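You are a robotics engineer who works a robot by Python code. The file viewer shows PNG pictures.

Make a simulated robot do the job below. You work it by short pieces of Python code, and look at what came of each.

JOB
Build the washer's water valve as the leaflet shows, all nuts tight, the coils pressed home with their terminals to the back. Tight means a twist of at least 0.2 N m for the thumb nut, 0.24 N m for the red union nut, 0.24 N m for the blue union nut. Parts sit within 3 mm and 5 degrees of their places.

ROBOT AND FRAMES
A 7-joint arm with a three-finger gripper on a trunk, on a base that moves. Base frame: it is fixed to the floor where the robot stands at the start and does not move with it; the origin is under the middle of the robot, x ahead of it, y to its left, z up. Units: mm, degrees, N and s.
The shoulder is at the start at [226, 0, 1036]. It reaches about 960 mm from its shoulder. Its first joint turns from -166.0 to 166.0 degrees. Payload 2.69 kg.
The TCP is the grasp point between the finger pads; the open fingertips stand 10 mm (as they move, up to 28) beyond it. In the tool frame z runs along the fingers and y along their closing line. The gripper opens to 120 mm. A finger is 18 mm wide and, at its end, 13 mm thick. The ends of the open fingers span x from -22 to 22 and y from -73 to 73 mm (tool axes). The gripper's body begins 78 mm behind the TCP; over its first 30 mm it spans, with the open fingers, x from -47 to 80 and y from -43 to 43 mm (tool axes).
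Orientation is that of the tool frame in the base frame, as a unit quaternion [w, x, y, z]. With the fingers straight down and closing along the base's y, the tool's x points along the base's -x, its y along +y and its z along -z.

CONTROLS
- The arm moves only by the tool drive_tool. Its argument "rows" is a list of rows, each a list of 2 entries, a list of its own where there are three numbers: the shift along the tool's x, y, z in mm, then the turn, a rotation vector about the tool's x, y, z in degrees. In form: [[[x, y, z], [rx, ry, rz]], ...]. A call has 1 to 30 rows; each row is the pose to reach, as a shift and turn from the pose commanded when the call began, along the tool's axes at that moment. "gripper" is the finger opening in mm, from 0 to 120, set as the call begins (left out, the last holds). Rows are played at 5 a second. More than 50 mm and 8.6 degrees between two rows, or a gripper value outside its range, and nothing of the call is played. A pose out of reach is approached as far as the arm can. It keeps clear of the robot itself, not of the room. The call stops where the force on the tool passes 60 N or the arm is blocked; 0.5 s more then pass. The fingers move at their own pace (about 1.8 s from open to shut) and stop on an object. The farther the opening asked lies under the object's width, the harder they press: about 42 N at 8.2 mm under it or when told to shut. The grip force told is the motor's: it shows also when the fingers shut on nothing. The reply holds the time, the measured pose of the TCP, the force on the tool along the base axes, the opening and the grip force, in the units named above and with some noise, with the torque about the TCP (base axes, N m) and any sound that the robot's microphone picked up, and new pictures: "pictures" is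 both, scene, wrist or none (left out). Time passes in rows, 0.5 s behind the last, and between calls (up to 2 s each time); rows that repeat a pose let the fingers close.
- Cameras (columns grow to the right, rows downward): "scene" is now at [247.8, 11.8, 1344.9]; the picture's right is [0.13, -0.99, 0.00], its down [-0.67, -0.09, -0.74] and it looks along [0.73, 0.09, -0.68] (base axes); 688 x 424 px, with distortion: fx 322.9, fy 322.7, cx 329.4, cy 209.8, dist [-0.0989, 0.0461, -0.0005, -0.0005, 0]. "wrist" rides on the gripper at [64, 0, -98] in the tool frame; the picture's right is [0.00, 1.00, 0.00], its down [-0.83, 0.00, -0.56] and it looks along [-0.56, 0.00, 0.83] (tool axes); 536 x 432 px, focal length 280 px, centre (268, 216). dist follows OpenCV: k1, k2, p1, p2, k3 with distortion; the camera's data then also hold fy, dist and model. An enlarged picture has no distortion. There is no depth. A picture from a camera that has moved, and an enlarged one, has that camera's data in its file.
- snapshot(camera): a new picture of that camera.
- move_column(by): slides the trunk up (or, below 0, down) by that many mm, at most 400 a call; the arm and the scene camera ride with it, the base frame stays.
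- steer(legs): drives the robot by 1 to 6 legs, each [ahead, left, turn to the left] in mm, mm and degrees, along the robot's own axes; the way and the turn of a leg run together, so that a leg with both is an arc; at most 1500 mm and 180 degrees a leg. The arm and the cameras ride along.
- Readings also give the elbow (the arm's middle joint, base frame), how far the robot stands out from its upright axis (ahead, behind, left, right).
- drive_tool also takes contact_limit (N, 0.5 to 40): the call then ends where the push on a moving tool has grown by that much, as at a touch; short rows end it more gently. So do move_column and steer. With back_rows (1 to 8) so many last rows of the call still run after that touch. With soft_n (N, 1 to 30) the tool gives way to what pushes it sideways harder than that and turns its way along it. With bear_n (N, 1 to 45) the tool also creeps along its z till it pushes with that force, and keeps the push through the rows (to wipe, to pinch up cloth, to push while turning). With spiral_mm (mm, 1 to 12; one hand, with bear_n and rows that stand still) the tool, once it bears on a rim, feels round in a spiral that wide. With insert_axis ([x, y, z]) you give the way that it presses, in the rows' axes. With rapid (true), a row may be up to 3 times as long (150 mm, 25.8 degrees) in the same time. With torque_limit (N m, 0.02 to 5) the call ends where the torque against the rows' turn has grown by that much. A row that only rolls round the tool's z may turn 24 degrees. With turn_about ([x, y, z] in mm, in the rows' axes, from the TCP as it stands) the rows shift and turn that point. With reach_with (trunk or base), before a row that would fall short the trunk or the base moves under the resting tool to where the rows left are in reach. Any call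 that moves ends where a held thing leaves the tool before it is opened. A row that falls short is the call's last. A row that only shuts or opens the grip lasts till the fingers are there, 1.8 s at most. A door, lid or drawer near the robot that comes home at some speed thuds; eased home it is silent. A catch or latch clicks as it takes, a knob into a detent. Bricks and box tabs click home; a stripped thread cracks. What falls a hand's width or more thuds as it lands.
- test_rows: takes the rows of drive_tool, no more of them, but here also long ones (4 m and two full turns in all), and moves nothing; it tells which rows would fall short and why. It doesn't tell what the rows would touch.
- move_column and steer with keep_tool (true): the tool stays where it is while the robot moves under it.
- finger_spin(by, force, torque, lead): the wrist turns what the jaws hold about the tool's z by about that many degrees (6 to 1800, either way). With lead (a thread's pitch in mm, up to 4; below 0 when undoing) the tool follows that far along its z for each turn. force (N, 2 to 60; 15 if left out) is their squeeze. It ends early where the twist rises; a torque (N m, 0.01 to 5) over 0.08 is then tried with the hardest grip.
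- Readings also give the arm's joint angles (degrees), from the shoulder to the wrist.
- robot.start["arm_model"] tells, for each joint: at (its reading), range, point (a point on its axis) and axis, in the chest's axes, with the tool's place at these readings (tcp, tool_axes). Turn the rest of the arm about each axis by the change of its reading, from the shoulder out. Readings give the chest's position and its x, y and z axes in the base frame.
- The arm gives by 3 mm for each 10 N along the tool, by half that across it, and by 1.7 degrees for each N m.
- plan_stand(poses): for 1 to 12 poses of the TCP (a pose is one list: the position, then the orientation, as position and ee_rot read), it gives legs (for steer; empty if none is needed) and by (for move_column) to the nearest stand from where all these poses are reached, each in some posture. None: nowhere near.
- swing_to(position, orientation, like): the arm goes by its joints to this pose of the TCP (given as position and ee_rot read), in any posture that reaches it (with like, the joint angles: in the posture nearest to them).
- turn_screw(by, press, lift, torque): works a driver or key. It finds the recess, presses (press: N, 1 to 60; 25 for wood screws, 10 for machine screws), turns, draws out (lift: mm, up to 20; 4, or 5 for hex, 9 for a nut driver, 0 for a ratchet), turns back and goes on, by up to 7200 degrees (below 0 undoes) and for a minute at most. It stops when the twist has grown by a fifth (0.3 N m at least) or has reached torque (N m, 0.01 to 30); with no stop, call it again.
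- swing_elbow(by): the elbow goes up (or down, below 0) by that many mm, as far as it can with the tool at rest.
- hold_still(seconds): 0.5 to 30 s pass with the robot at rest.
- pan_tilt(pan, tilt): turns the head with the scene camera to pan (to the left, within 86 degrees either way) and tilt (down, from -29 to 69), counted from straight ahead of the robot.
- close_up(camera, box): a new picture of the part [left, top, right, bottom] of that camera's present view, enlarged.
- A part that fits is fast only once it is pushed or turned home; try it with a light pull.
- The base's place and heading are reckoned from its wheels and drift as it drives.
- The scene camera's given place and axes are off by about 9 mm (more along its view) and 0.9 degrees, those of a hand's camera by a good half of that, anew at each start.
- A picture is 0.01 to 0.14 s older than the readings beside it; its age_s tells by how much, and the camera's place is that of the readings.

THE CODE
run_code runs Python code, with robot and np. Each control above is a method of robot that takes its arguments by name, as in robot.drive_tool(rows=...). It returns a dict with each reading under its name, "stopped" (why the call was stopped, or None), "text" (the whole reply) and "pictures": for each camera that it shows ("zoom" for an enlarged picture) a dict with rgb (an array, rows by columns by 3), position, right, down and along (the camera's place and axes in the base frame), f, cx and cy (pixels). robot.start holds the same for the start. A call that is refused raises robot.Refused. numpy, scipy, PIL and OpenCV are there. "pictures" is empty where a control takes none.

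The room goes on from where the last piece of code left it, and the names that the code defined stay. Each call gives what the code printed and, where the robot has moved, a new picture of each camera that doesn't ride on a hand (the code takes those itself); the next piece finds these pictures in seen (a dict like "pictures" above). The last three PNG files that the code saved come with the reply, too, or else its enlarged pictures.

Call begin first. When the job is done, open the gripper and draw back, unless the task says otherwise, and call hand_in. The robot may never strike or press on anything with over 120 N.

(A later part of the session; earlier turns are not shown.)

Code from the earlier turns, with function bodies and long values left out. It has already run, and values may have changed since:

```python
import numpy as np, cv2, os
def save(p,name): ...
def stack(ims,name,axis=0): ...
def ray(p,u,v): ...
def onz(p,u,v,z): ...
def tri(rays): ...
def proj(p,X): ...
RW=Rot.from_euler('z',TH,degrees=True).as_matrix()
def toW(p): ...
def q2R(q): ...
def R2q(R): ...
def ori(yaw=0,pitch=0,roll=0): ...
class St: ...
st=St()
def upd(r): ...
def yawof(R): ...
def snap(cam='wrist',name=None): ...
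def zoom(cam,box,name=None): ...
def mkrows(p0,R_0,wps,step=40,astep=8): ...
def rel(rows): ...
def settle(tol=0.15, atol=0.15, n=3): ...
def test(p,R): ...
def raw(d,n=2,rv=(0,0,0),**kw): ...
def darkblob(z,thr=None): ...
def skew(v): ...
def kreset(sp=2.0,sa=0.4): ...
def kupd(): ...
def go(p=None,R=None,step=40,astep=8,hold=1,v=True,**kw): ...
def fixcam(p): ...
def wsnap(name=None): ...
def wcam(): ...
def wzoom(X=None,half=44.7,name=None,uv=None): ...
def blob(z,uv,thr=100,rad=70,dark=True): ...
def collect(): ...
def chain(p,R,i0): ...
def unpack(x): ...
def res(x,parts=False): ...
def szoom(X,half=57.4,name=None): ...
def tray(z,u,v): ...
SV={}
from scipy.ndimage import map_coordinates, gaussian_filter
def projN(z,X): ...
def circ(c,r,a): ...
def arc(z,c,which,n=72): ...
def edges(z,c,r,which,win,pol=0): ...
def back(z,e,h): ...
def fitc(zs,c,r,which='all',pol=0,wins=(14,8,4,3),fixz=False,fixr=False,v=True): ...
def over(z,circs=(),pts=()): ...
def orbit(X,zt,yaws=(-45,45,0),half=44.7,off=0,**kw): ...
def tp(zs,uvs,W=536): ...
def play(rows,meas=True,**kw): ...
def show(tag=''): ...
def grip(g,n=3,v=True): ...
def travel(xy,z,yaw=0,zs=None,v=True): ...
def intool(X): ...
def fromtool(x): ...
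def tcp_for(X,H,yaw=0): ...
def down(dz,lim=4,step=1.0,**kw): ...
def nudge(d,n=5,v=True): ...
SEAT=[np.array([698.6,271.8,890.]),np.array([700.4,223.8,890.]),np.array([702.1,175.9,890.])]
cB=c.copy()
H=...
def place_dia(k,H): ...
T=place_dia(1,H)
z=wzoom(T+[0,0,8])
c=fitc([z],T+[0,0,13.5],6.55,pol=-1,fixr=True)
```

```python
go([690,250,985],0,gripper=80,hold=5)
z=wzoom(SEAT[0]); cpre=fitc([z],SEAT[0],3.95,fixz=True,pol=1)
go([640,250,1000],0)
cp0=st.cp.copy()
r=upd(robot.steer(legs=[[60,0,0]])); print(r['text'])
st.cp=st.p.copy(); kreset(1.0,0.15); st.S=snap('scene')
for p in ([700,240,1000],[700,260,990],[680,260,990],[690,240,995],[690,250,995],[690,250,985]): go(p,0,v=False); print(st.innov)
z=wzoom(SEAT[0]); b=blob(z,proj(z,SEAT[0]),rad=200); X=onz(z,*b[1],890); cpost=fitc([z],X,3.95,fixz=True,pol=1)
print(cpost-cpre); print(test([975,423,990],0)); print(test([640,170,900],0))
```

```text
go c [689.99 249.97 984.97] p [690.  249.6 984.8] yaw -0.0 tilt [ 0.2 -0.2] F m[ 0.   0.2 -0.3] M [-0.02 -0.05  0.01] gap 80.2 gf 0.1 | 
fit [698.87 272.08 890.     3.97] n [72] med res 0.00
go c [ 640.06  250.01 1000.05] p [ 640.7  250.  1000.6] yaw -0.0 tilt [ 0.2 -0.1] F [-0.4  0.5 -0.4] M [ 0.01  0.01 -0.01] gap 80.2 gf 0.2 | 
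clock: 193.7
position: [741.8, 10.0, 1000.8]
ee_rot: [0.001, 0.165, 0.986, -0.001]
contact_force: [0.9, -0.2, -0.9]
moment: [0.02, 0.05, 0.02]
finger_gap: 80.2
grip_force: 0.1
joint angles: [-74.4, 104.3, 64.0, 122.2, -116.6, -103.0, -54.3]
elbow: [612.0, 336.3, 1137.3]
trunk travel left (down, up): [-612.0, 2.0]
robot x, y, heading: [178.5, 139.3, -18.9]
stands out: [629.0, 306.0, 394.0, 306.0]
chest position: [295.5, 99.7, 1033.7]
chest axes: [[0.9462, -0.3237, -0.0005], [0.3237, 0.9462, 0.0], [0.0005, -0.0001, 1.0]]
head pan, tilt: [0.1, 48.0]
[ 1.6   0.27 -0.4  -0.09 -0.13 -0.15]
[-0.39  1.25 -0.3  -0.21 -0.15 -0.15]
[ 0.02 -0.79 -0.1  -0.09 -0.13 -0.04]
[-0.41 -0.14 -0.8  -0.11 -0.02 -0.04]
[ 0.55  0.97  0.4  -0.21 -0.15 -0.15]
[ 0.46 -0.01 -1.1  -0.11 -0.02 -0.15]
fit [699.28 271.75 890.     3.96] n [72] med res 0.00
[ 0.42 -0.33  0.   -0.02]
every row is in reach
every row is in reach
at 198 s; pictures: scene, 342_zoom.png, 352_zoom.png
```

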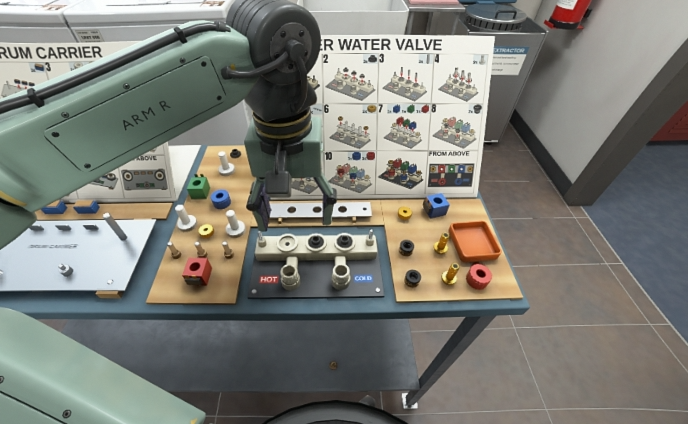

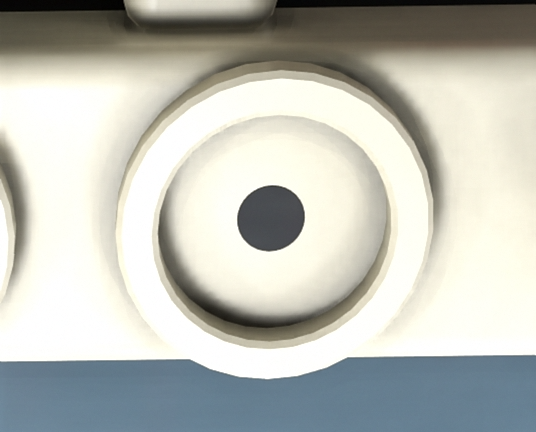

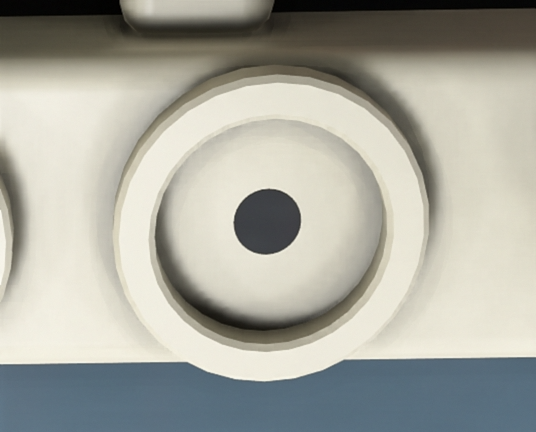

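```python
SEAT=[s+np.array([0.4,-0.2,0]) for s in SEAT]
go([760,423,1000],0,gripper=40,v=False)
go([900,423,985],0,step=25); print(RW.T@st.r['elbow'])
go([970,423,965],0,step=20,hold=2); print(RW.T@st.r['elbow'],st.q)
w=wsnap('a.png'); z=wzoom([972,423,875],name='b.png')
```

```text
go c [899.96 423.11 984.83] p [899.9 423.5 984.6] yaw -0.0 tilt [-0.1 -0.2] F [0.9 0.1 0.3] M [-0.02 -0.02 -0.02] gap 40.3 gf 0.0 | 
[ 551.38  472.28 1132.4 ]
go c [969.82 423.05 964.89] p [969.  423.1 964.8] yaw -0.0 tilt [-0.1 -0.2] F m[ 0.6  0.  -0. ] M [ 0.05 -0.02  0.  ] gap 40.3 gf 0.0 | 
[ 614.43  412.65 1118.8 ] [ -45.7  103.5   85.8   48.7  -97.8 -102.1   -4.4]
at 202 s; pictures: scene, a.png, b.png
```

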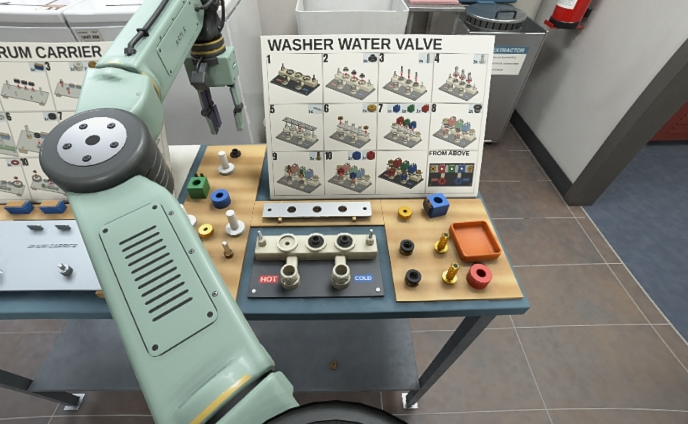

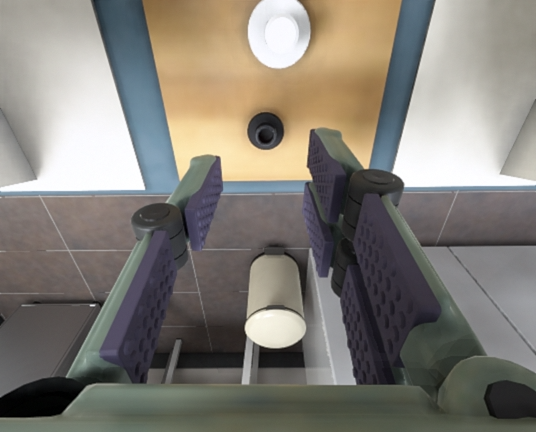

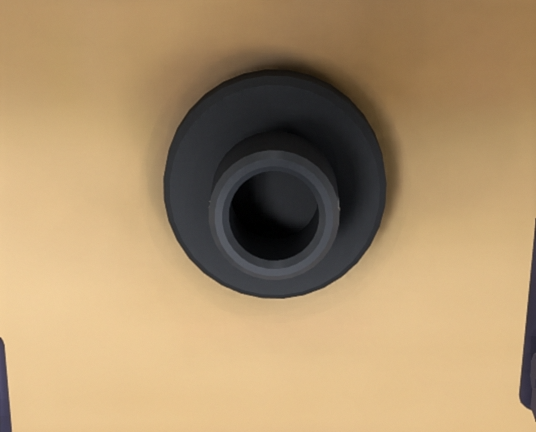

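```python
X=onz(z,274,213,879.5); z1=z
c=fitc([z],X,6.55,fixz=True,pol=-1,wins=(4,3)); c3=fitc([z],X-[0,0,9.5],12.8,'far',fixz=True,pol=1); 
go([c[0],c[1]-0.8,920],0,step=10,hold=3,gripper=26)
z=wzoom(c[:3]); c_=fitc([z],c[:3],6.55,fixz=True,pol=-1,wins=(8,4,3)); c3=fitc([z],c_[:3]-[0,0,9.5],12.8,(100,260),fixz=True,pol=1); c4=fitc([z],c_[:3]-[0,0,13],12.8,'near',fixz=True,pol=1)
cc=fitc([z1,z],c4[:3],12.8,'near',pol=1)
save({'rgb':over(z,[c_,c4])},'a.png')
```

```text
fit [970.24 423.75 879.5    7.  ] n [65] med res 0.08
fit [970.73 423.64 870.    12.78] n [36] med res 0.00
go c [970.21 423.01 920.03] p [970.1 423.2 920.1] yaw -0.0 tilt [-0.   0.1] F m[-0.2  0.2 -0.2] M [ 0.03 -0.01  0.  ] gap 25.9 gf 0.1 | 
fit [970.01 423.67 879.5    7.21] n [67] med res 0.00
fit [970.28 423.62 870.    12.77] n [36] med res 0.00
fit [970.41 423.63 866.5   12.84] n [34] med res 0.01
fit [973.04 423.63 859.56  13.35] n [36, 34] med res 0.04
at 204 s; pictures: scene, a.png
```

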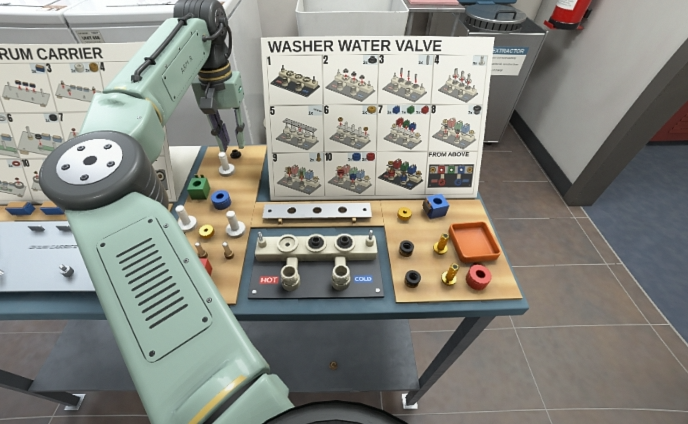

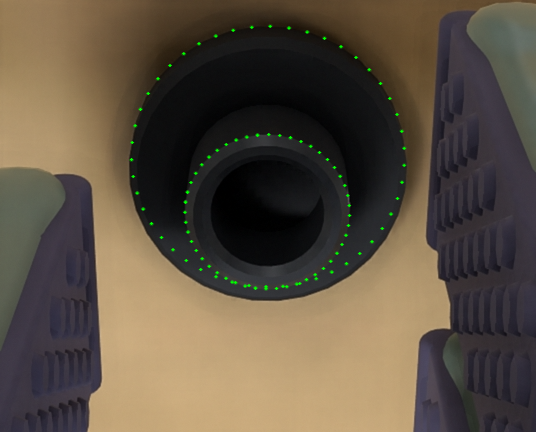

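```python
go([969.8,422.8,899.3],0,step=3,contact_limit=4)
grip(9.5); h=intool([970.3,423.6,879.5])
go(st.cp+[0,0,12],None,step=4); go([969,423,975],None,step=15)
go([780,423,995],0,step=30)
z=wzoom(fromtool(h+[0,0,4])); c=fitc([z],fromtool([-0.5,0.85,h[2]]),6.55,fixz=True,fixr=True,pol=-1,wins=(6,4,3)); c3=fitc([z],c[:3]-[0,0,13],12.8,(-35,35),fixz=True,fixr=True,pol=1); print(intool(c),intool(c3))
save({'rgb':over(z,[c,c3])},'b.png'); H=intool(c3)+[0,0,0.4]
```

```text
go c [969.79 422.77 899.35] p [969.7 422.6 899.6] yaw -0.0 tilt [-0.   0.1] F [-0.   0.4  0.3] M [-0.   -0.02 -0.02] gap 25.9 gf 0.0 | 
grip c [969.79 422.77 899.35] p [969.7 422.5 899.4] yaw -0.0 tilt [-0.   0.1] F m[-0.  -0.1  0.2] M [ 0.02 -0.02 -0.02] gap 11.8 gf 16.2 | 
go c [969.69 422.9  911.27] p [969.1 423.6 910.8] yaw -0.0 tilt [-0.   0.1] F [-0.1  0.4  0.1] M [-0.01  0.02 -0.02] gap 11.8 gf 15.3 | 
go c [969.05 423.12 975.03] p [969.5 424.  975.2] yaw -0.0 tilt [-0.   0.1] F [-0.4  0.1 -0.3] M [ 0.   -0.04  0.01] gap 11.8 gf 14.9 | 
go c [779.92 423.01 994.92] p [779.4 423.1 994.4] yaw -0.0 tilt [0.1 0.2] F [ 0.4 -0.7 -0.4] M [-0.01  0.01  0.02] gap 11.8 gf 15.1 | 
fit [780.1  423.91 975.07   6.55] n [48] med res 0.08
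fit [779.98 423.87 962.07  12.8 ] n [32] med res 0.03
[-0.17  0.9  19.85] [-0.06  0.86 32.85]
at 212 s; pictures: scene, b.png
```

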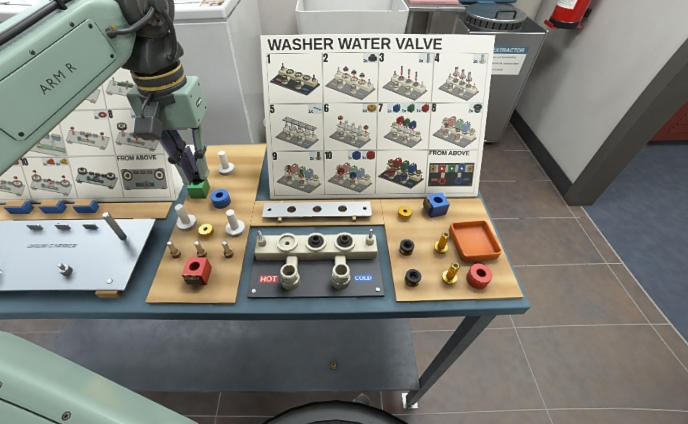

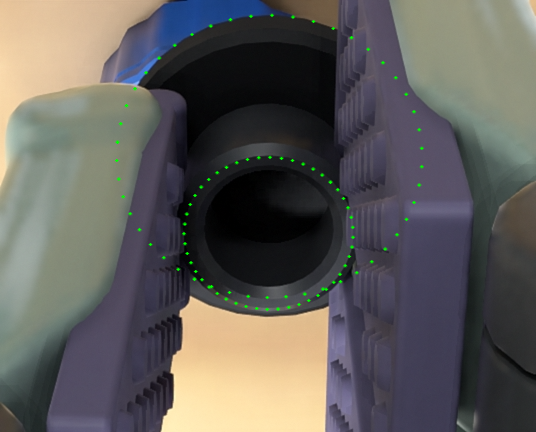

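```python
T=place_dia(0,H)
z=wzoom(T+[-5,0,5],half=55,name='a.png')
if fromtool(H)[2]<891:
    nudge([0,0,1.2]); grip(22)
    go(st.cp+[0,0,15],0,step=5); go(st.cp+[0,0,20],0,hold=2)
    z=wzoom(T+[0,0,8]); c=fitc([z],T+[0,0,13.5],6.55,pol=-1,fixr=True); save({'rgb':over(z,[c])},'b.png')
```

```text
go c [698.87 270.79 985.48] p [698.4 271.  986.8] yaw -0.0 tilt [0. 0.] F m[-0.1  0.7 -0.6] M [0.01 0.01 0.01] gap 11.8 gf 15.4 | 
fit [699.07 271.6  890.     3.95] n [72] med res 0.00
go c [698.82 270.58 937.24] p [697.6 269.3 937.1] yaw -0.0 tilt [-0.   0.1] F m[ 0.4 -0.2 -0.5] M [ 0.01 -0.01 -0.01] gap 11.8 gf 15.6 | 
go c [699.05 270.65 931.98] p [699.7 270.  933.7] yaw -0.0 tilt [0. 0.] F m[-0.2 -0.1 -0.1] M [-0.01 -0.01  0.  ] gap 11.8 gf 15.5 | 
nudge c [699.05 270.65 930.83] p [699.1 270.9 931.1] Fm [-0.1  0.1 -0.1] M [-0.03 -0.01  0.03] gap 11.8
nudge c [699.05 270.65 929.68] p [699.5 270.2 930.6] Fm [ 0.6 -0.1 -0. ] M [-0.01  0.01 -0.02] gap 11.8
nudge c [699.05 270.65 928.53] p [698.9 270.1 928.2] Fm [ 0.1  0.3 -0. ] M [0.01 0.   0.01] gap 11.8
nudge c [699.05 270.65 927.38] p [700.6 270.4 927.3] Fm [-0.1  0.1  0.1] M [0.   0.02 0.02] gap 11.8
nudge c [699.05 270.65 926.23] p [699.  270.  927.1] Fm [-0.4 -0.2 -0.3] M [-0.02  0.02  0.01] gap 11.8
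nudge c [699.05 270.65 925.08] p [699.4 271.7 926.1] Fm [ 0.1 -0.2  0. ] M [-0.01 -0.03  0.  ] gap 11.8
nudge c [699.05 270.65 923.93] p [699.1 270.8 925.3] Fm [ 0.1  0.1 -0.1] M [ 0.02  0.02 -0.02] gap 11.8
nudge c [699.05 270.65 922.78] p [697.6 270.1 924. ] Fm [-0.3 -0.  -0.1] M [-0.    0.01  0.03] gap 11.8
nudge c [699.05 270.65 921.63] p [697.6 270.1 923.9] Fm [0.5 0.1 2.6] M [-0.01 -0.03  0.  ] gap 11.8
bottom [699.1  271.5  888.38]
nudge c [699.05 270.65 922.83] p [697.6 270.1 923.9] Fm [ 0.2 -0.1  0.1] M [ 0.03  0.01 -0.02] gap 11.8
grip c [699.05 270.65 922.83] p [697.5 270.2 923.9] yaw -0.0 tilt [0. 0.] F m[ 0.  -0.2  0.3] M [-0.01  0.02  0.02] gap 21.8 gf 0.1 | 
go c [699.09 270.65 937.93] p [699.4 270.7 938.6] yaw -0.0 tilt [0.1 0. ] F [-0.2 -0.8 -0.3] M [-0.03 -0.01  0.  ] gap 21.8 gf 0.1 | 
go c [699.08 270.7  957.97] p [699.  271.1 958.3] yaw -0.0 tilt [0. 0.] F m[-0.1  0.2  0.2] M [ 0.01 -0.01  0.04] gap 21.8 gf 0.1 | 
fit [698.95 271.39 903.32   6.55] n [60] med res 0.02
at 239 s; pictures: scene, a.png, b.png
```

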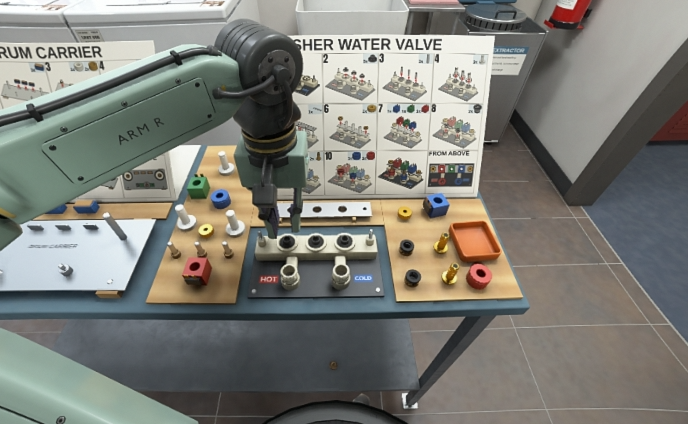

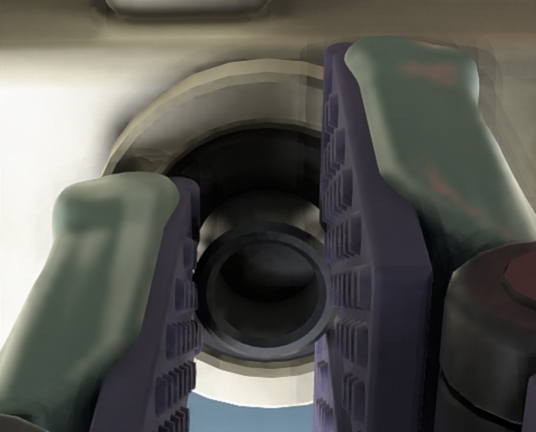

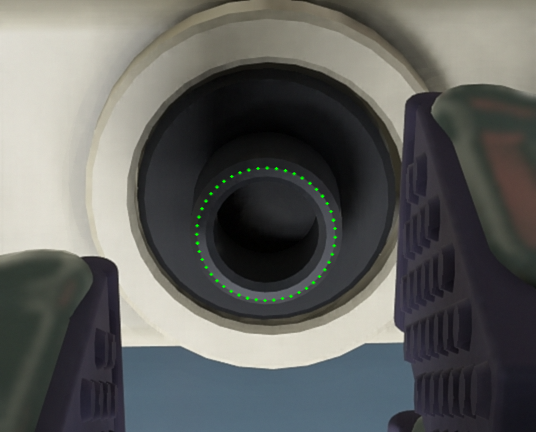

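```python
PIN=[onz(SV['l1'],u,v,897.5) for u,v in [(331,169),(268,169),(207,169)]]; print(PIN)
travel([692,422],965,0); grip(120)
ZP={0:[],1:[],2:[]}
for y in (-40,40,0):
    go([692,422,965],y,v=False,hold=2)
    for k in range(3): ZP[k].append(wzoom(PIN[k]-[0,0,8]))
for k,n in zip(range(3),'abc'): stack([over(z,pts=[PIN[k]]) for z in ZP[k]],n+'.png',1)
```

```text
[array([690.7, 471.4, 897.5]), array([691.77, 422.69, 897.5 ]), array([692.8 , 375.51, 897.5 ])]
go c [691.96 422.07 965.13] p [691.6 422.6 966. ] yaw -0.0 tilt [-0.   0.1] F m[ 0.5  0.4 -0.8] M [ 0.04 -0.03  0.02] gap 21.8 gf 0.1 | 
grip c [691.96 422.07 965.13] p [691.7 422.8 965.8] yaw -0.0 tilt [0. 0.] F m[ 0.1 -0.1 -0.3] M [-0.    0.01  0.  ] gap 119.6 gf 0.1 |
at 250 s; pictures: scene, a.png, b.png, c.png
```

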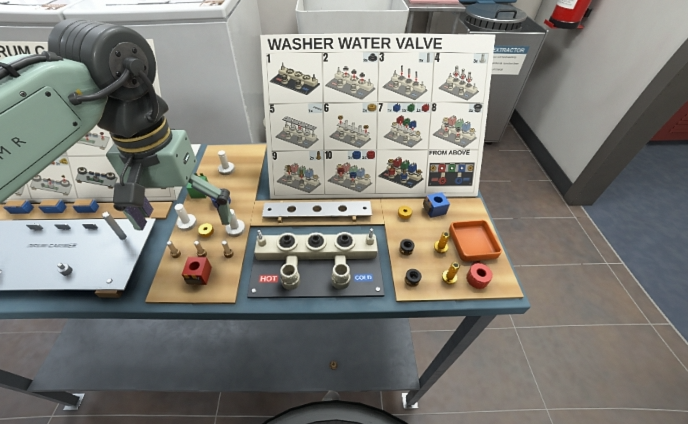

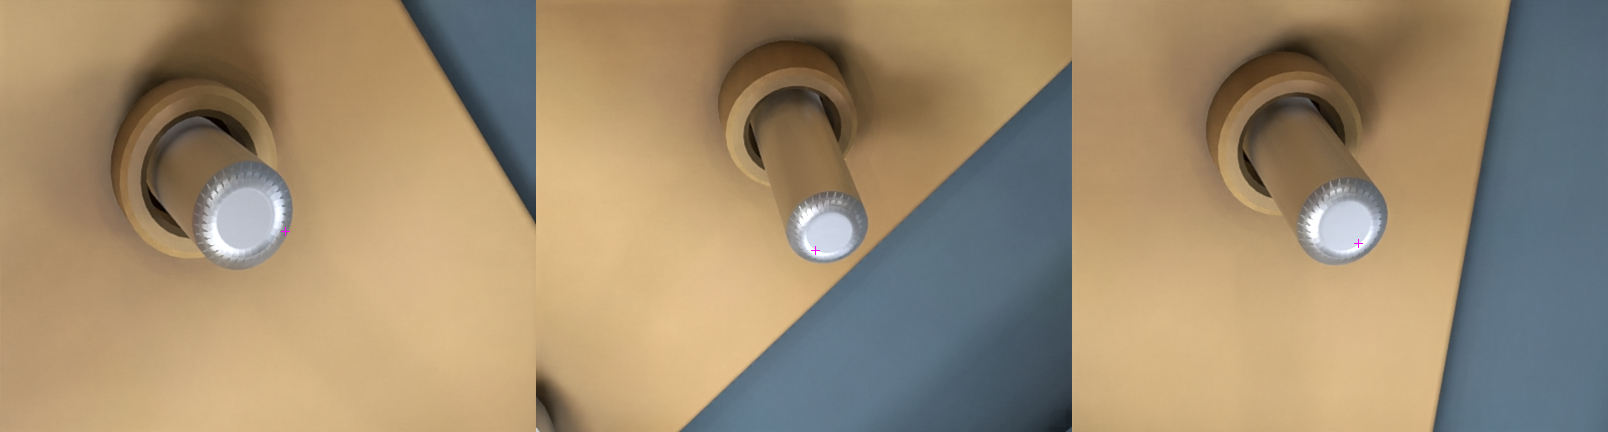

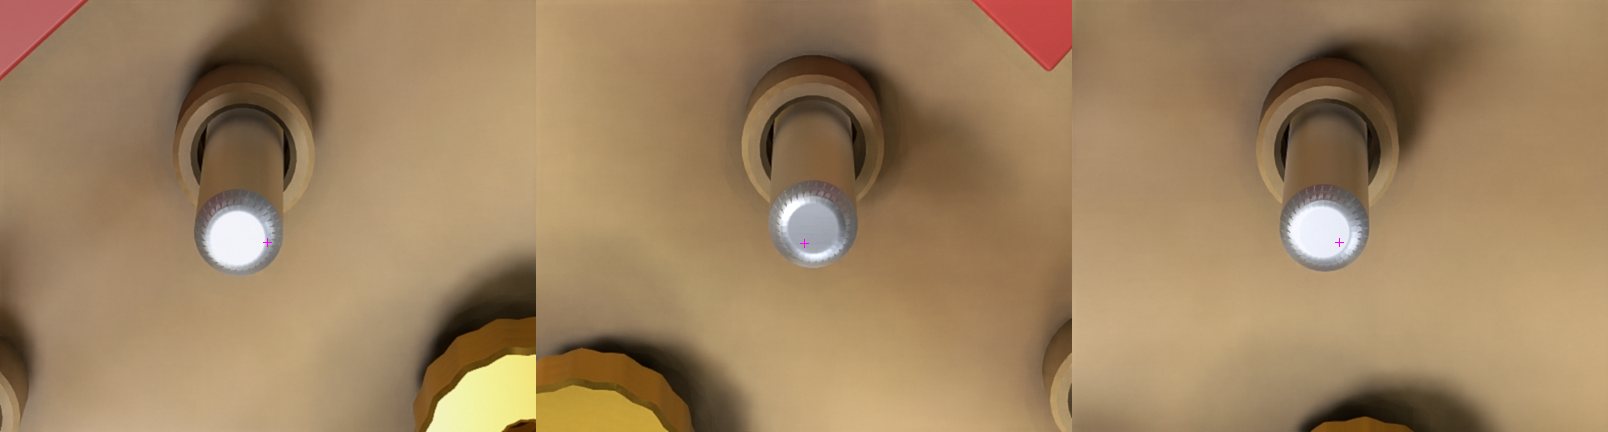

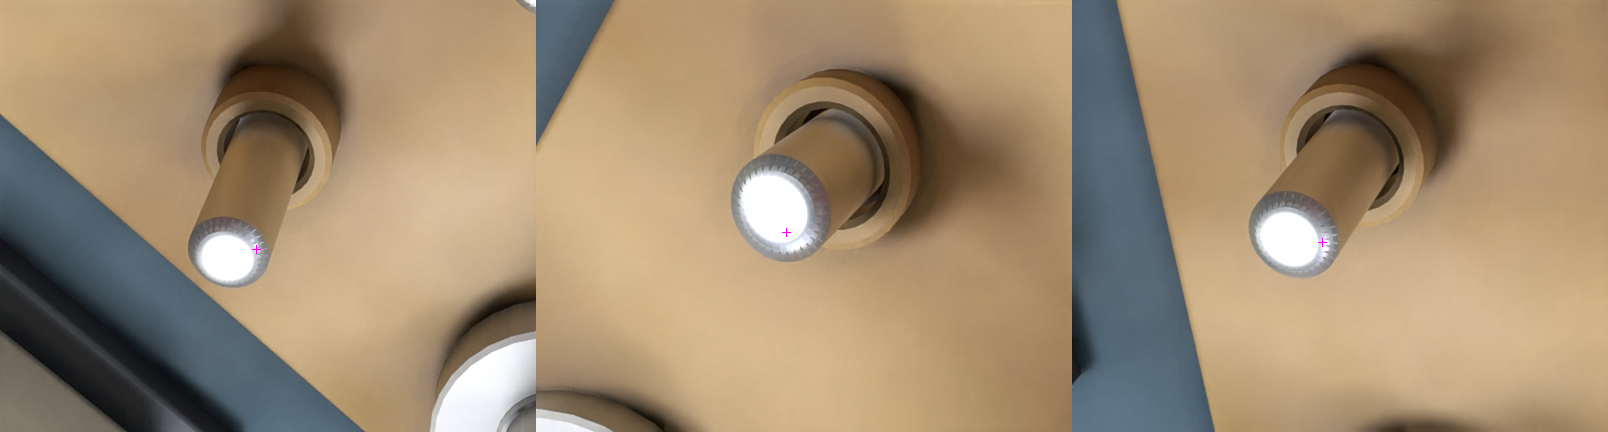

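```python
PIN=[tp(ZP[0],[(246,218),(828,232),(1346,225)]),tp(ZP[1],[(238,237),(812,228),(1323,233)]),tp(ZP[2],[(227,257),(777,208),(1289,238)])]
z=ZP[1][2]; 
a=onz(z,1280-1072,226,PIN[1][2]-1.7); b=onz(z,1369-1072,226,PIN[1][2]-1.7); print('dia',np.linalg.norm(a-b))
h_=fitc(ZP[1],[PIN[1][0],PIN[1][1],876],7.6,(-100,100),wins=(8,4,3))
stack([over(z,[h_,np.r_[PIN[1]-[0,0,1.7],4]]) for z in ZP[1]],'a.png',1)
```

```text
tri [687.2  468.93 901.22] [0.53, 0.1, 0.43]
tri [689.   421.38 901.38] [0.53, 0.07, 0.54]
tri [690.76 373.86 901.11] [0.38, 0.17, 0.54]
dia 8.826153145000855
fit [688.96 421.22 875.83   7.88] n [29, 35, 35] med res 0.07
at 250 s; pictures: a.png
```

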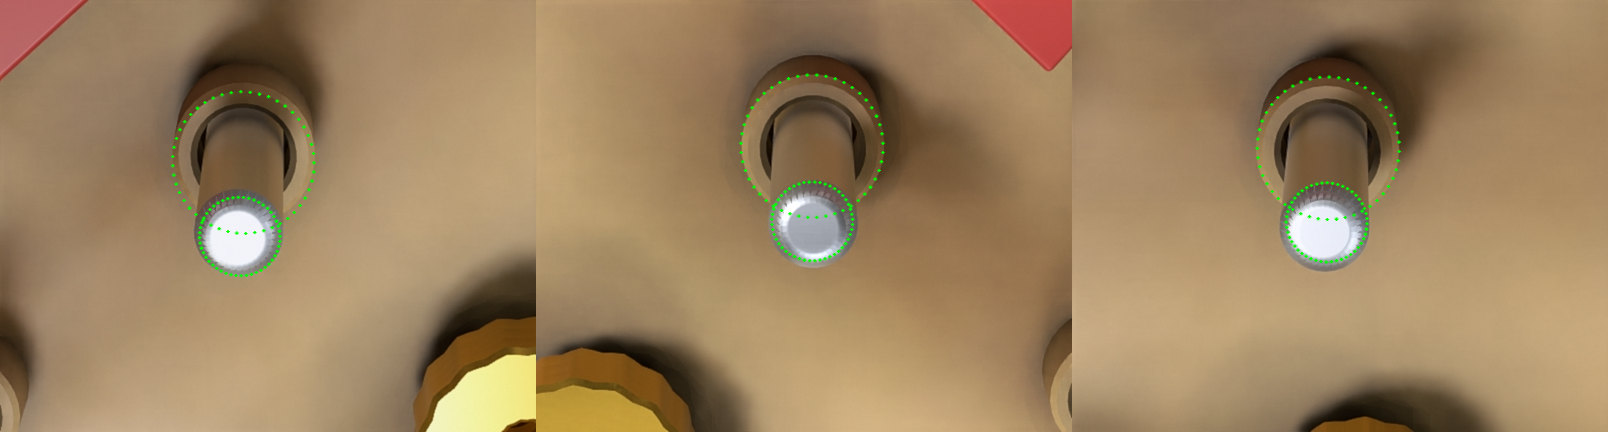

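```python
def pick_pin(P):
    P=np.array([P[0],P[1],900.5])
    travel([P[0]+6.5,P[1]],945,0,zs=965,v=False); grip(24,v=False)
    z=wzoom(P); c=fitc([z],P-[0,0,1.8],4.5,'all',fixz=True,fixr=True,wins=(12,6,3)); ims=[over(z,[c])]
    go([c[0]+6.5,c[1],907],0,step=6,contact_limit=4,hold=2)
    z=wzoom(c[:3]); c=fitc([z],c[:3],4.5,'all',fixz=True,fixr=True,wins=(12,6,3)); ims.append(over(z,[c])); print(intool(c))
    stack(ims,'a.png',1); return c
c=pick_pin(PIN[2])
```

```text
fit [690.53 374.2  898.7    4.5 ] n [71] med res 0.00
go c [697.   374.14 907.04] p [696.7 373.5 907.5] yaw 0.1 tilt [-0.   0.1] F m[-0.   0.3 -0.4] M [-0.02 -0.03  0.  ] gap 23.8 gf 0.0 | 
fit [691.11 374.44 898.7    4.5 ] n [71] med res 0.02
[5.89 0.3  8.34]
at 256 s; pictures: scene, a.png
```

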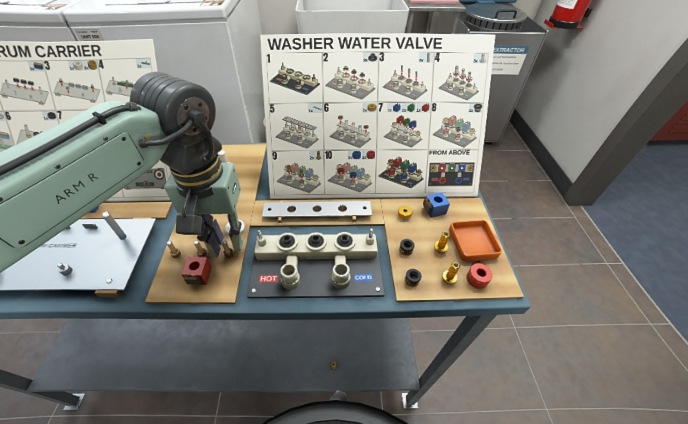

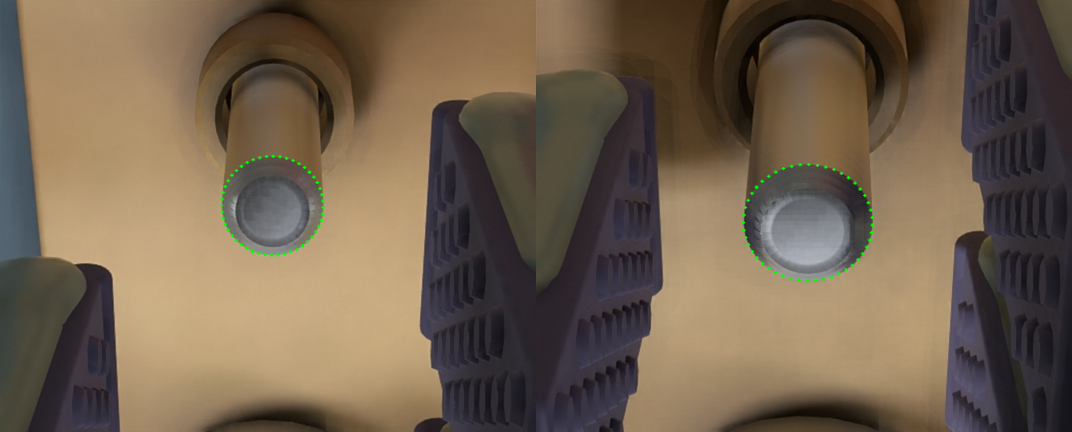

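```python
def lift_pin(c):
    h=intool(c); grip(5.5)
    go(st.cp+[0,0,14],None,step=3); go(st.cp+[0,0,45],None,step=15,hold=2)
    z=wzoom(fromtool(h+[0,0,14]),half=52); ct=fitc([z],fromtool(h),4.5,'all',fixz=True,fixr=True,wins=(12,6,3))
    cb=fitc([z],ct[:3]-[0,0,31],4.5,'near',fixz=True,fixr=True,wins=(12,6,3)); print('top',intool(ct),'bot',intool(cb))
    stack([over(z,[ct,cb]),szoom(fromtool(h+[0,0,14]))['rgb']],'a.png',1); return intool(ct),intool(cb)
ht,hb=lift_pin(c)
```

```text
grip c [697.   374.14 907.04] p [696.7 373.5 907.4] yaw 0.2 tilt [-0.   0.1] F m[-0.1  0.  -0.1] M [-0.02 -0.02  0.04] gap 8.7 gf 29.8 | 
go c [696.97 374.12 921.11] p [696.7 373.8 921.8] yaw 0.2 tilt [-0.   0.1] F [ 0.9 -0.1  0. ] M [ 0.   -0.01  0.02] gap 8.7 gf 29.6 | 
go c [696.89 374.12 966.17] p [696.  374.2 966.8] yaw 0.1 tilt [-0.   0.1] F m[0.1 0.  0.5] M [-0.02  0.03 -0.01] gap 8.7 gf 29.4 | 
fit [691.05 374.23 957.82   4.5 ] n [59] med res 0.04
fit [690.08 374.27 926.82   4.5 ] n [35] med res 0.04
top [5.84 0.11 8.34] bot [ 6.81  0.14 39.34]
at 260 s; pictures: scene, a.png
```

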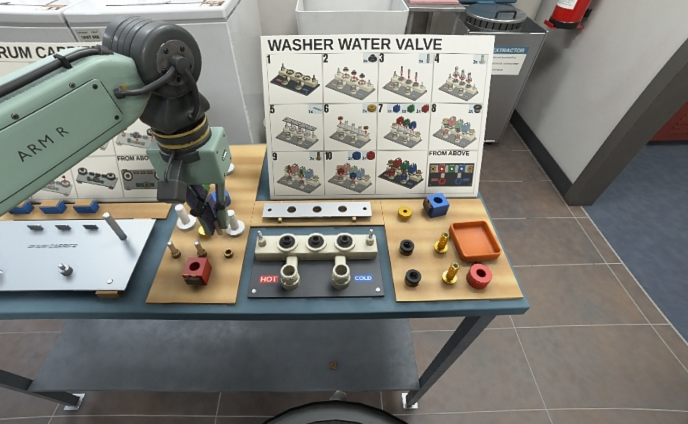

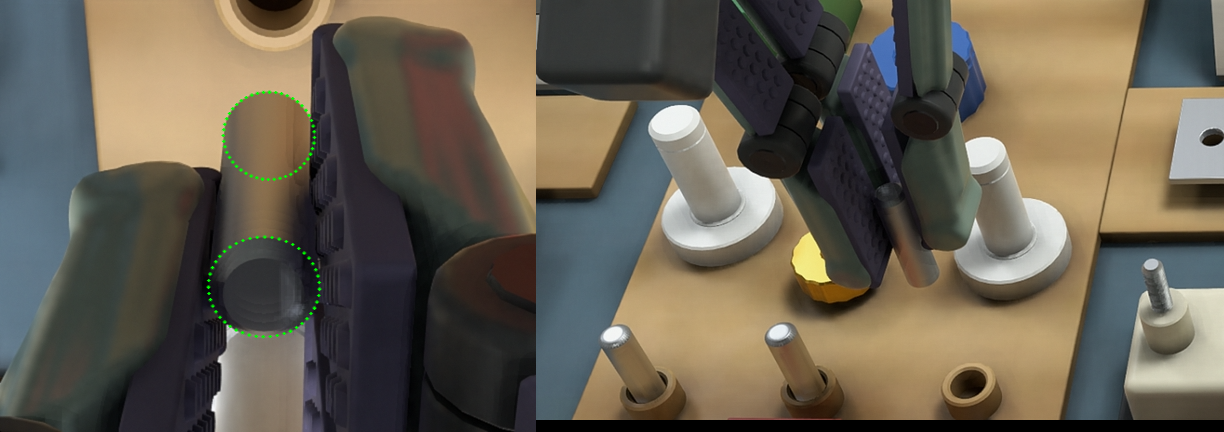

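```python
travel([620,200],1010,90,zs=1000)
z=szoom(fromtool([0,0,22]),half=40); ims=[z['rgb']]; Z90=z
go(None,-90); z=szoom(fromtool([0,0,22]),half=40); ims.append(z['rgb']); ZM90=z
stack(ims,'a.png',1)
print(Z90['f'],np.linalg.norm(Z90['position']-st.cp))
go(None,0)
```

```text
go c [ 620.  200. 1010.] p [ 620.   199.9 1008.8] yaw 89.9 tilt [0.1 0.1] F m[-0.3  0.1 -0.2] M [-0.02 -0.02 -0.02] gap 8.7 gf 29.6 | 
go c [ 620.15  199.93 1010.  ] p [ 621.   199.6 1009.9] yaw -89.7 tilt [-0.2 -0. ] F [ 0.2 -0.   0.1] M [ 0.02 -0.   -0.01] gap 8.7 gf 29.9 | 
2764.7 413.0792740280018
go c [ 620.03  199.99 1009.8 ] p [ 620.2  200.  1008.2] yaw 0.1 tilt [-0.1 -0. ] F [ 0.1 -0.1  0. ] M [0.01 0.03 0.02] gap 8.7 gf 30.1 |
at 272 s; pictures: scene, a.png
```

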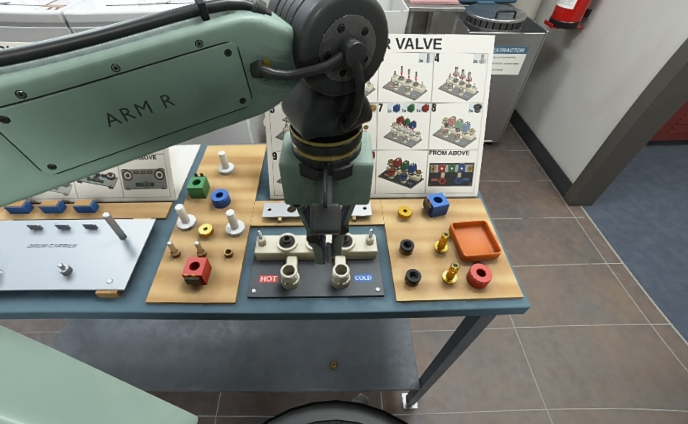

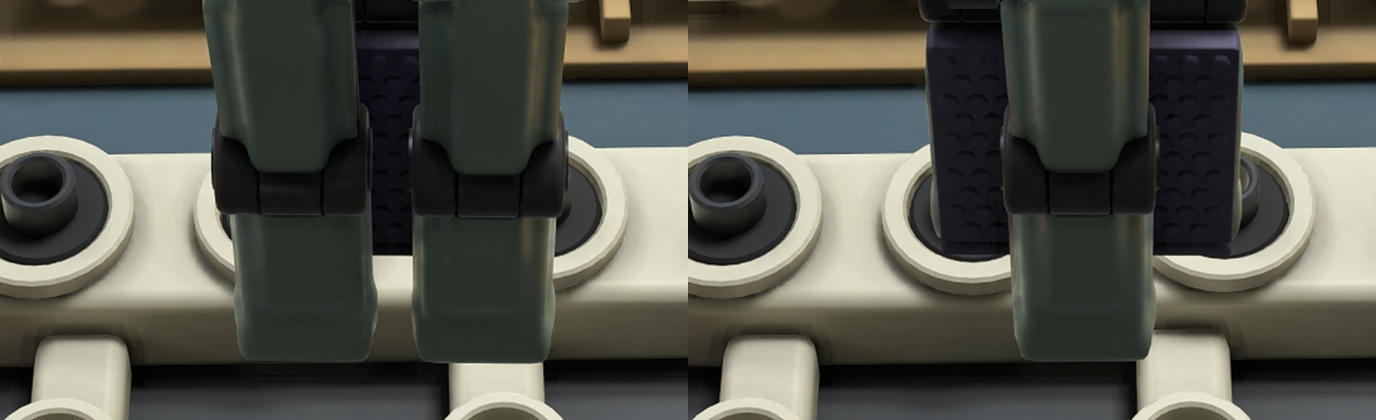

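```python
def place_pin(k,H):
    T=SEAT[k]+[0,0,13.3]
    p=tcp_for(T+[0,0,40],H); travel(p,p[2],0,v=False)
    z=wzoom(T); c=fitc([z],T,4.85,fixz=True,pol=1,wins=(10,5,3)); c2=fitc([z],T-[0,0,9.5],12.8,'near',fixz=True,fixr=True,pol=1,wins=(10,5,3)); ims=[over(z,[c,c2])]
    T[:2]=c[:2]
    go(tcp_for(T+[0,0,12],H),0,step=10,hold=2,v=False); go(tcp_for(T+[0,0,2],H),0,step=5,hold=2)
    z=wzoom(T); ims.append(over(z,[c]))
    for i in range(14):
        F=nudge([0,0,-1.2])
        if F[2]>2.5 or np.linalg.norm(F)>6: break
    print('bottom',fromtool(H)); z=wzoom(T); ims.append(z['rgb']); stack(ims,'a.png',1); return T
H=np.array([6.1,0.14,42.5]); T=place_pin(2,H)
```

```text
fit [700.5  175.25 903.3    5.28] n [51] med res 0.10
fit [703.44 176.14 893.8   12.8 ] n [8] med res 0.15
go c [706.64 175.09 947.82] p [707.  174.9 948. ] yaw 0.1 tilt [ 0.1 -0.1] F m[-0.1 -0.2 -0.4] M [0.01 0.03 0.01] gap 8.7 gf 29.4 | 
nudge c [706.64 175.09 946.62] p [707.1 174.8 946.9] Fm [-0.1 -0.2  0.1] M [-0.02 -0.01  0.  ] gap 8.7
nudge c [706.64 175.09 945.42] p [706.6 174.7 945.8] Fm [ 0.1 -0.1 -0. ] M [-0.02 -0.01  0.03] gap 8.7
nudge c [706.64 175.09 944.22] p [706.4 175.9 945.1] Fm [-0.3  0.3 -0.2] M [0.01 0.03 0.01] gap 8.7
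nudge c [706.64 175.09 943.02] p [706.8 175.3 943.1] Fm [0.4 0.7 1.5] M [ 0.   -0.01  0.02] gap 8.7
nudge c [706.64 175.09 941.82] p [706.3 173.4 941.4] Fm [-0.1  0.3 -0.4] M [ 0.02 -0.03 -0.01] gap 8.7
nudge c [706.64 175.09 940.62] p [706.3 174.1 940.2] Fm [ 0.2  0.2 -0.3] M [ 0.01 -0.03 -0.05] gap 8.7
nudge c [706.64 175.09 939.42] p [707.5 174.8 938.9] Fm [0.1 0.5 0.1] M [-0.01  0.01 -0.01] gap 8.7
nudge c [706.64 175.09 938.22] p [707.3 175.2 937.6] Fm [0.2 0.1 0.1] M [ 0.03 -0.01 -0.02] gap 8.7
nudge c [706.64 175.09 937.02] p [707.3 175.  938.4] Fm [0.2 0.7 0.2] M [ 0.03  0.02 -0.01] gap 8.7
nudge c [706.64 175.09 935.82] p [706.7 174.9 936. ] Fm [ 0.2  0.2 -0. ] M [-0.02  0.02  0.02] gap 8.7
nudge c [706.64 175.09 934.62] p [706.7 174.9 935.6] Fm [0.3 0.1 2.7] M [0.02 0.05 0.02] gap 8.7
bottom [700.55 175.22 892.12]
at 297 s; pictures: scene, a.png
```

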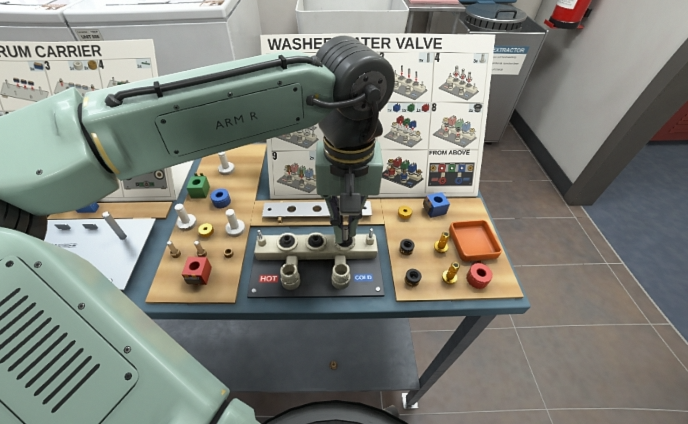

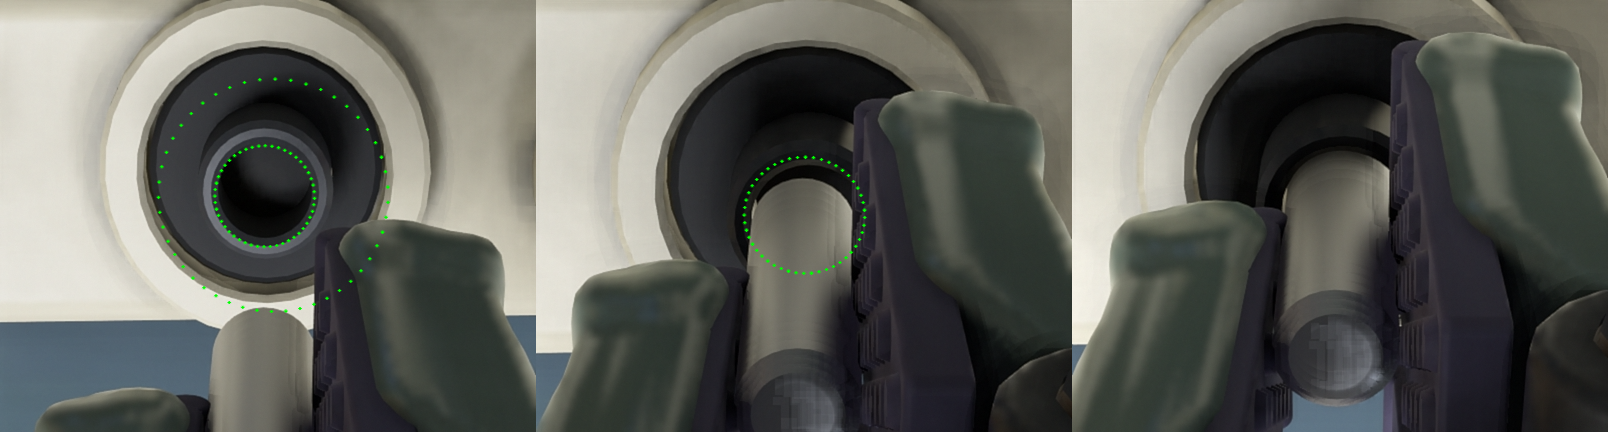

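```python
def release_pin(T):
    nudge([0,0,1.2]); grip(22)
    go(st.cp+[0,0,30],0,step=6,hold=2,v=False)
    z=wzoom(T+[0,0,12]); c=fitc([z],T+[0,0,23.5],4.5,'all',fixz=True,fixr=True,wins=(12,6,3)); save({'rgb':over(z,[c])},'b.png')
release_pin(T)
c=pick_pin(PIN[1])
```

```text
nudge c [706.64 175.09 935.82] p [706.6 175.  935.7] Fm [-0.   0.5  0.5] M [ 0.01  0.   -0.03] gap 8.7
grip c [706.64 175.09 935.82] p [706.6 175.  935.7] yaw 0.1 tilt [0. 0.] F m[ 0.1 -0.2 -0.2] M [0.   0.02 0.02] gap 21.5 gf 0.1 | 
fit [701.36 175.41 926.8    4.5 ] n [67] med res 0.02
fit [688.92 421.72 898.7    4.5 ] n [71] med res 0.04
go c [695.42 421.7  907.09] p [695.4 421.6 907.7] yaw 0.1 tilt [ 0.1 -0.1] F m[-0.1  0.4 -0.3] M [ 0.03 -0.02  0.  ] gap 24.4 gf 0.0 | 
fit [689.32 421.53 898.7    4.5 ] n [27] med res 0.11
[ 6.1  -0.17  8.39]
at 309 s; pictures: scene, b.png, a.png
```

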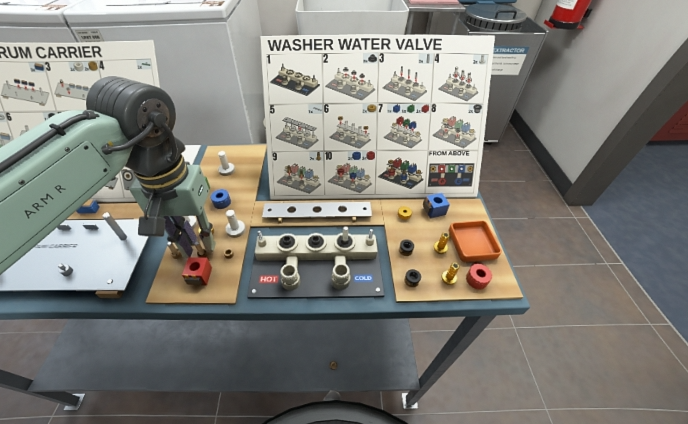

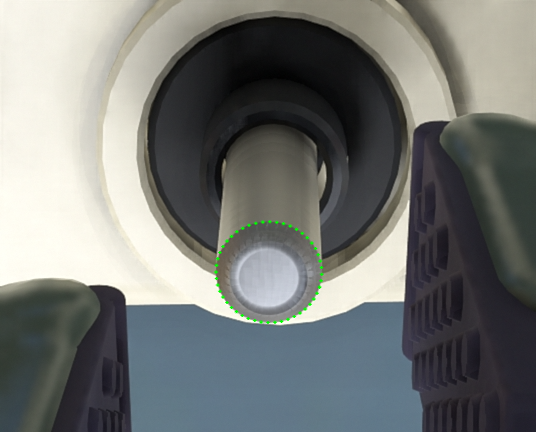

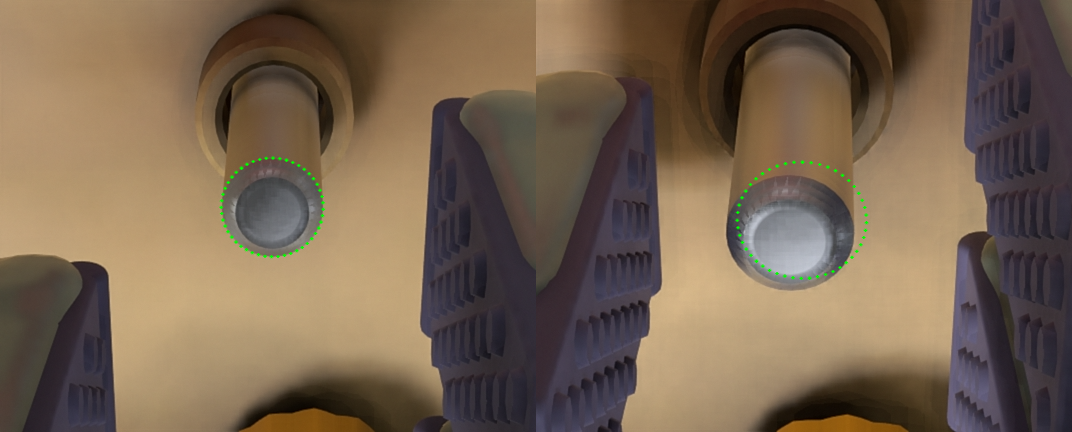

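```python
def coarse(z,c,r,which='all',pol=0,rng=3.0,stp=0.15,cap=12):
    if 'sm' not in z: z['sm']=gaussian_filter(np.sqrt(z['rgb'].astype(float)+8)*16,(1,1,0))
    if 'gx' not in z:
        s=gaussian_filter(z['sm'],(1,1,0)); z['gy'],z['gx']=np.gradient(s,axis=(0,1))
    c=np.array(c[:3],float); a=arc(z,c,which,96); p=projN(z,circ(c,r,a)); t=projN(z,circ(c,r,a+0.01))-p; t/=np.linalg.norm(t,axis=1)[:,None]
    nn=np.c_[t[:,1],-t[:,0]]; nn*=np.sign(np.sum(nn*(p-projN(z,c)),1))[:,None]
    Jx=projN(z,circ(c+[1,0,0],r,a))-p; Jy=projN(z,circ(c+[0,1,0],r,a))-p
    g=np.arange(-rng,rng+1e-6,stp); dx,dy=[q.ravel() for q in np.meshgrid(g,g)]
    P=p[None]+dx[:,None,None]*Jx+dy[:,None,None]*Jy; h,w=z['rgb'].shape[:2]
    u=np.clip(P[...,0].round().astype(int),0,w-1); v=np.clip(P[...,1].round().astype(int),0,h-1)
    G=z['gx'][v,u]*nn[None,:,0,None]+z['gy'][v,u]*nn[None,:,1,None]
    G=np.linalg.norm(G,axis=2) if pol==0 else np.maximum(pol*G.sum(2)/1.7,0)
    k=np.sqrt(np.minimum(G,cap)).sum(1).argmax()
    return c+[dx[k],dy[k],0]
def find(z,c,r,which='all',pol=0,rng=3.0,fixr=True,v=True):
    c=coarse(z,c,r,which,pol,rng); return fitc([z],c,r,which,pol,wins=(4,3),fixz=True,fixr=fixr,v=v)
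def shift(d,up=1.5):
    d=np.array(d,float); tgt=st.cp+d
    if np.linalg.norm(d)<1.3: play([(st.cp+d+[0,0,up],st.cR.copy())]*2,meas=False)
    play([(tgt,st.cR.copy())]*3,meas=False); st.tp=st.cp.copy()
def align(c,r,want,which='all',pol=0,tol=0.3,n=3,half=44.7,rng=3.0):
    # bring the circle c to the tool-frame xy 'want'
    for i in range(n+1):
        z=wzoom(c[:3],half); c=find(z,c,r,which,pol,rng,v=False); h=intool(c); e=np.r_[h[:2]-np.array(want),0]; print('align',h)
        if np.linalg.norm(e)<tol or i==n: break
        d=st.cR@e; d[2]=0; shift(d)
    return c,z
c,z=align(c,4.5,[6.1,0.1]); save({'rgb':over(z,[c])},'b.png')
```

```text
align [ 5.1  -1.    8.39]
align [6.09 0.15 8.39]
at 309 s; pictures: scene, b.png
```

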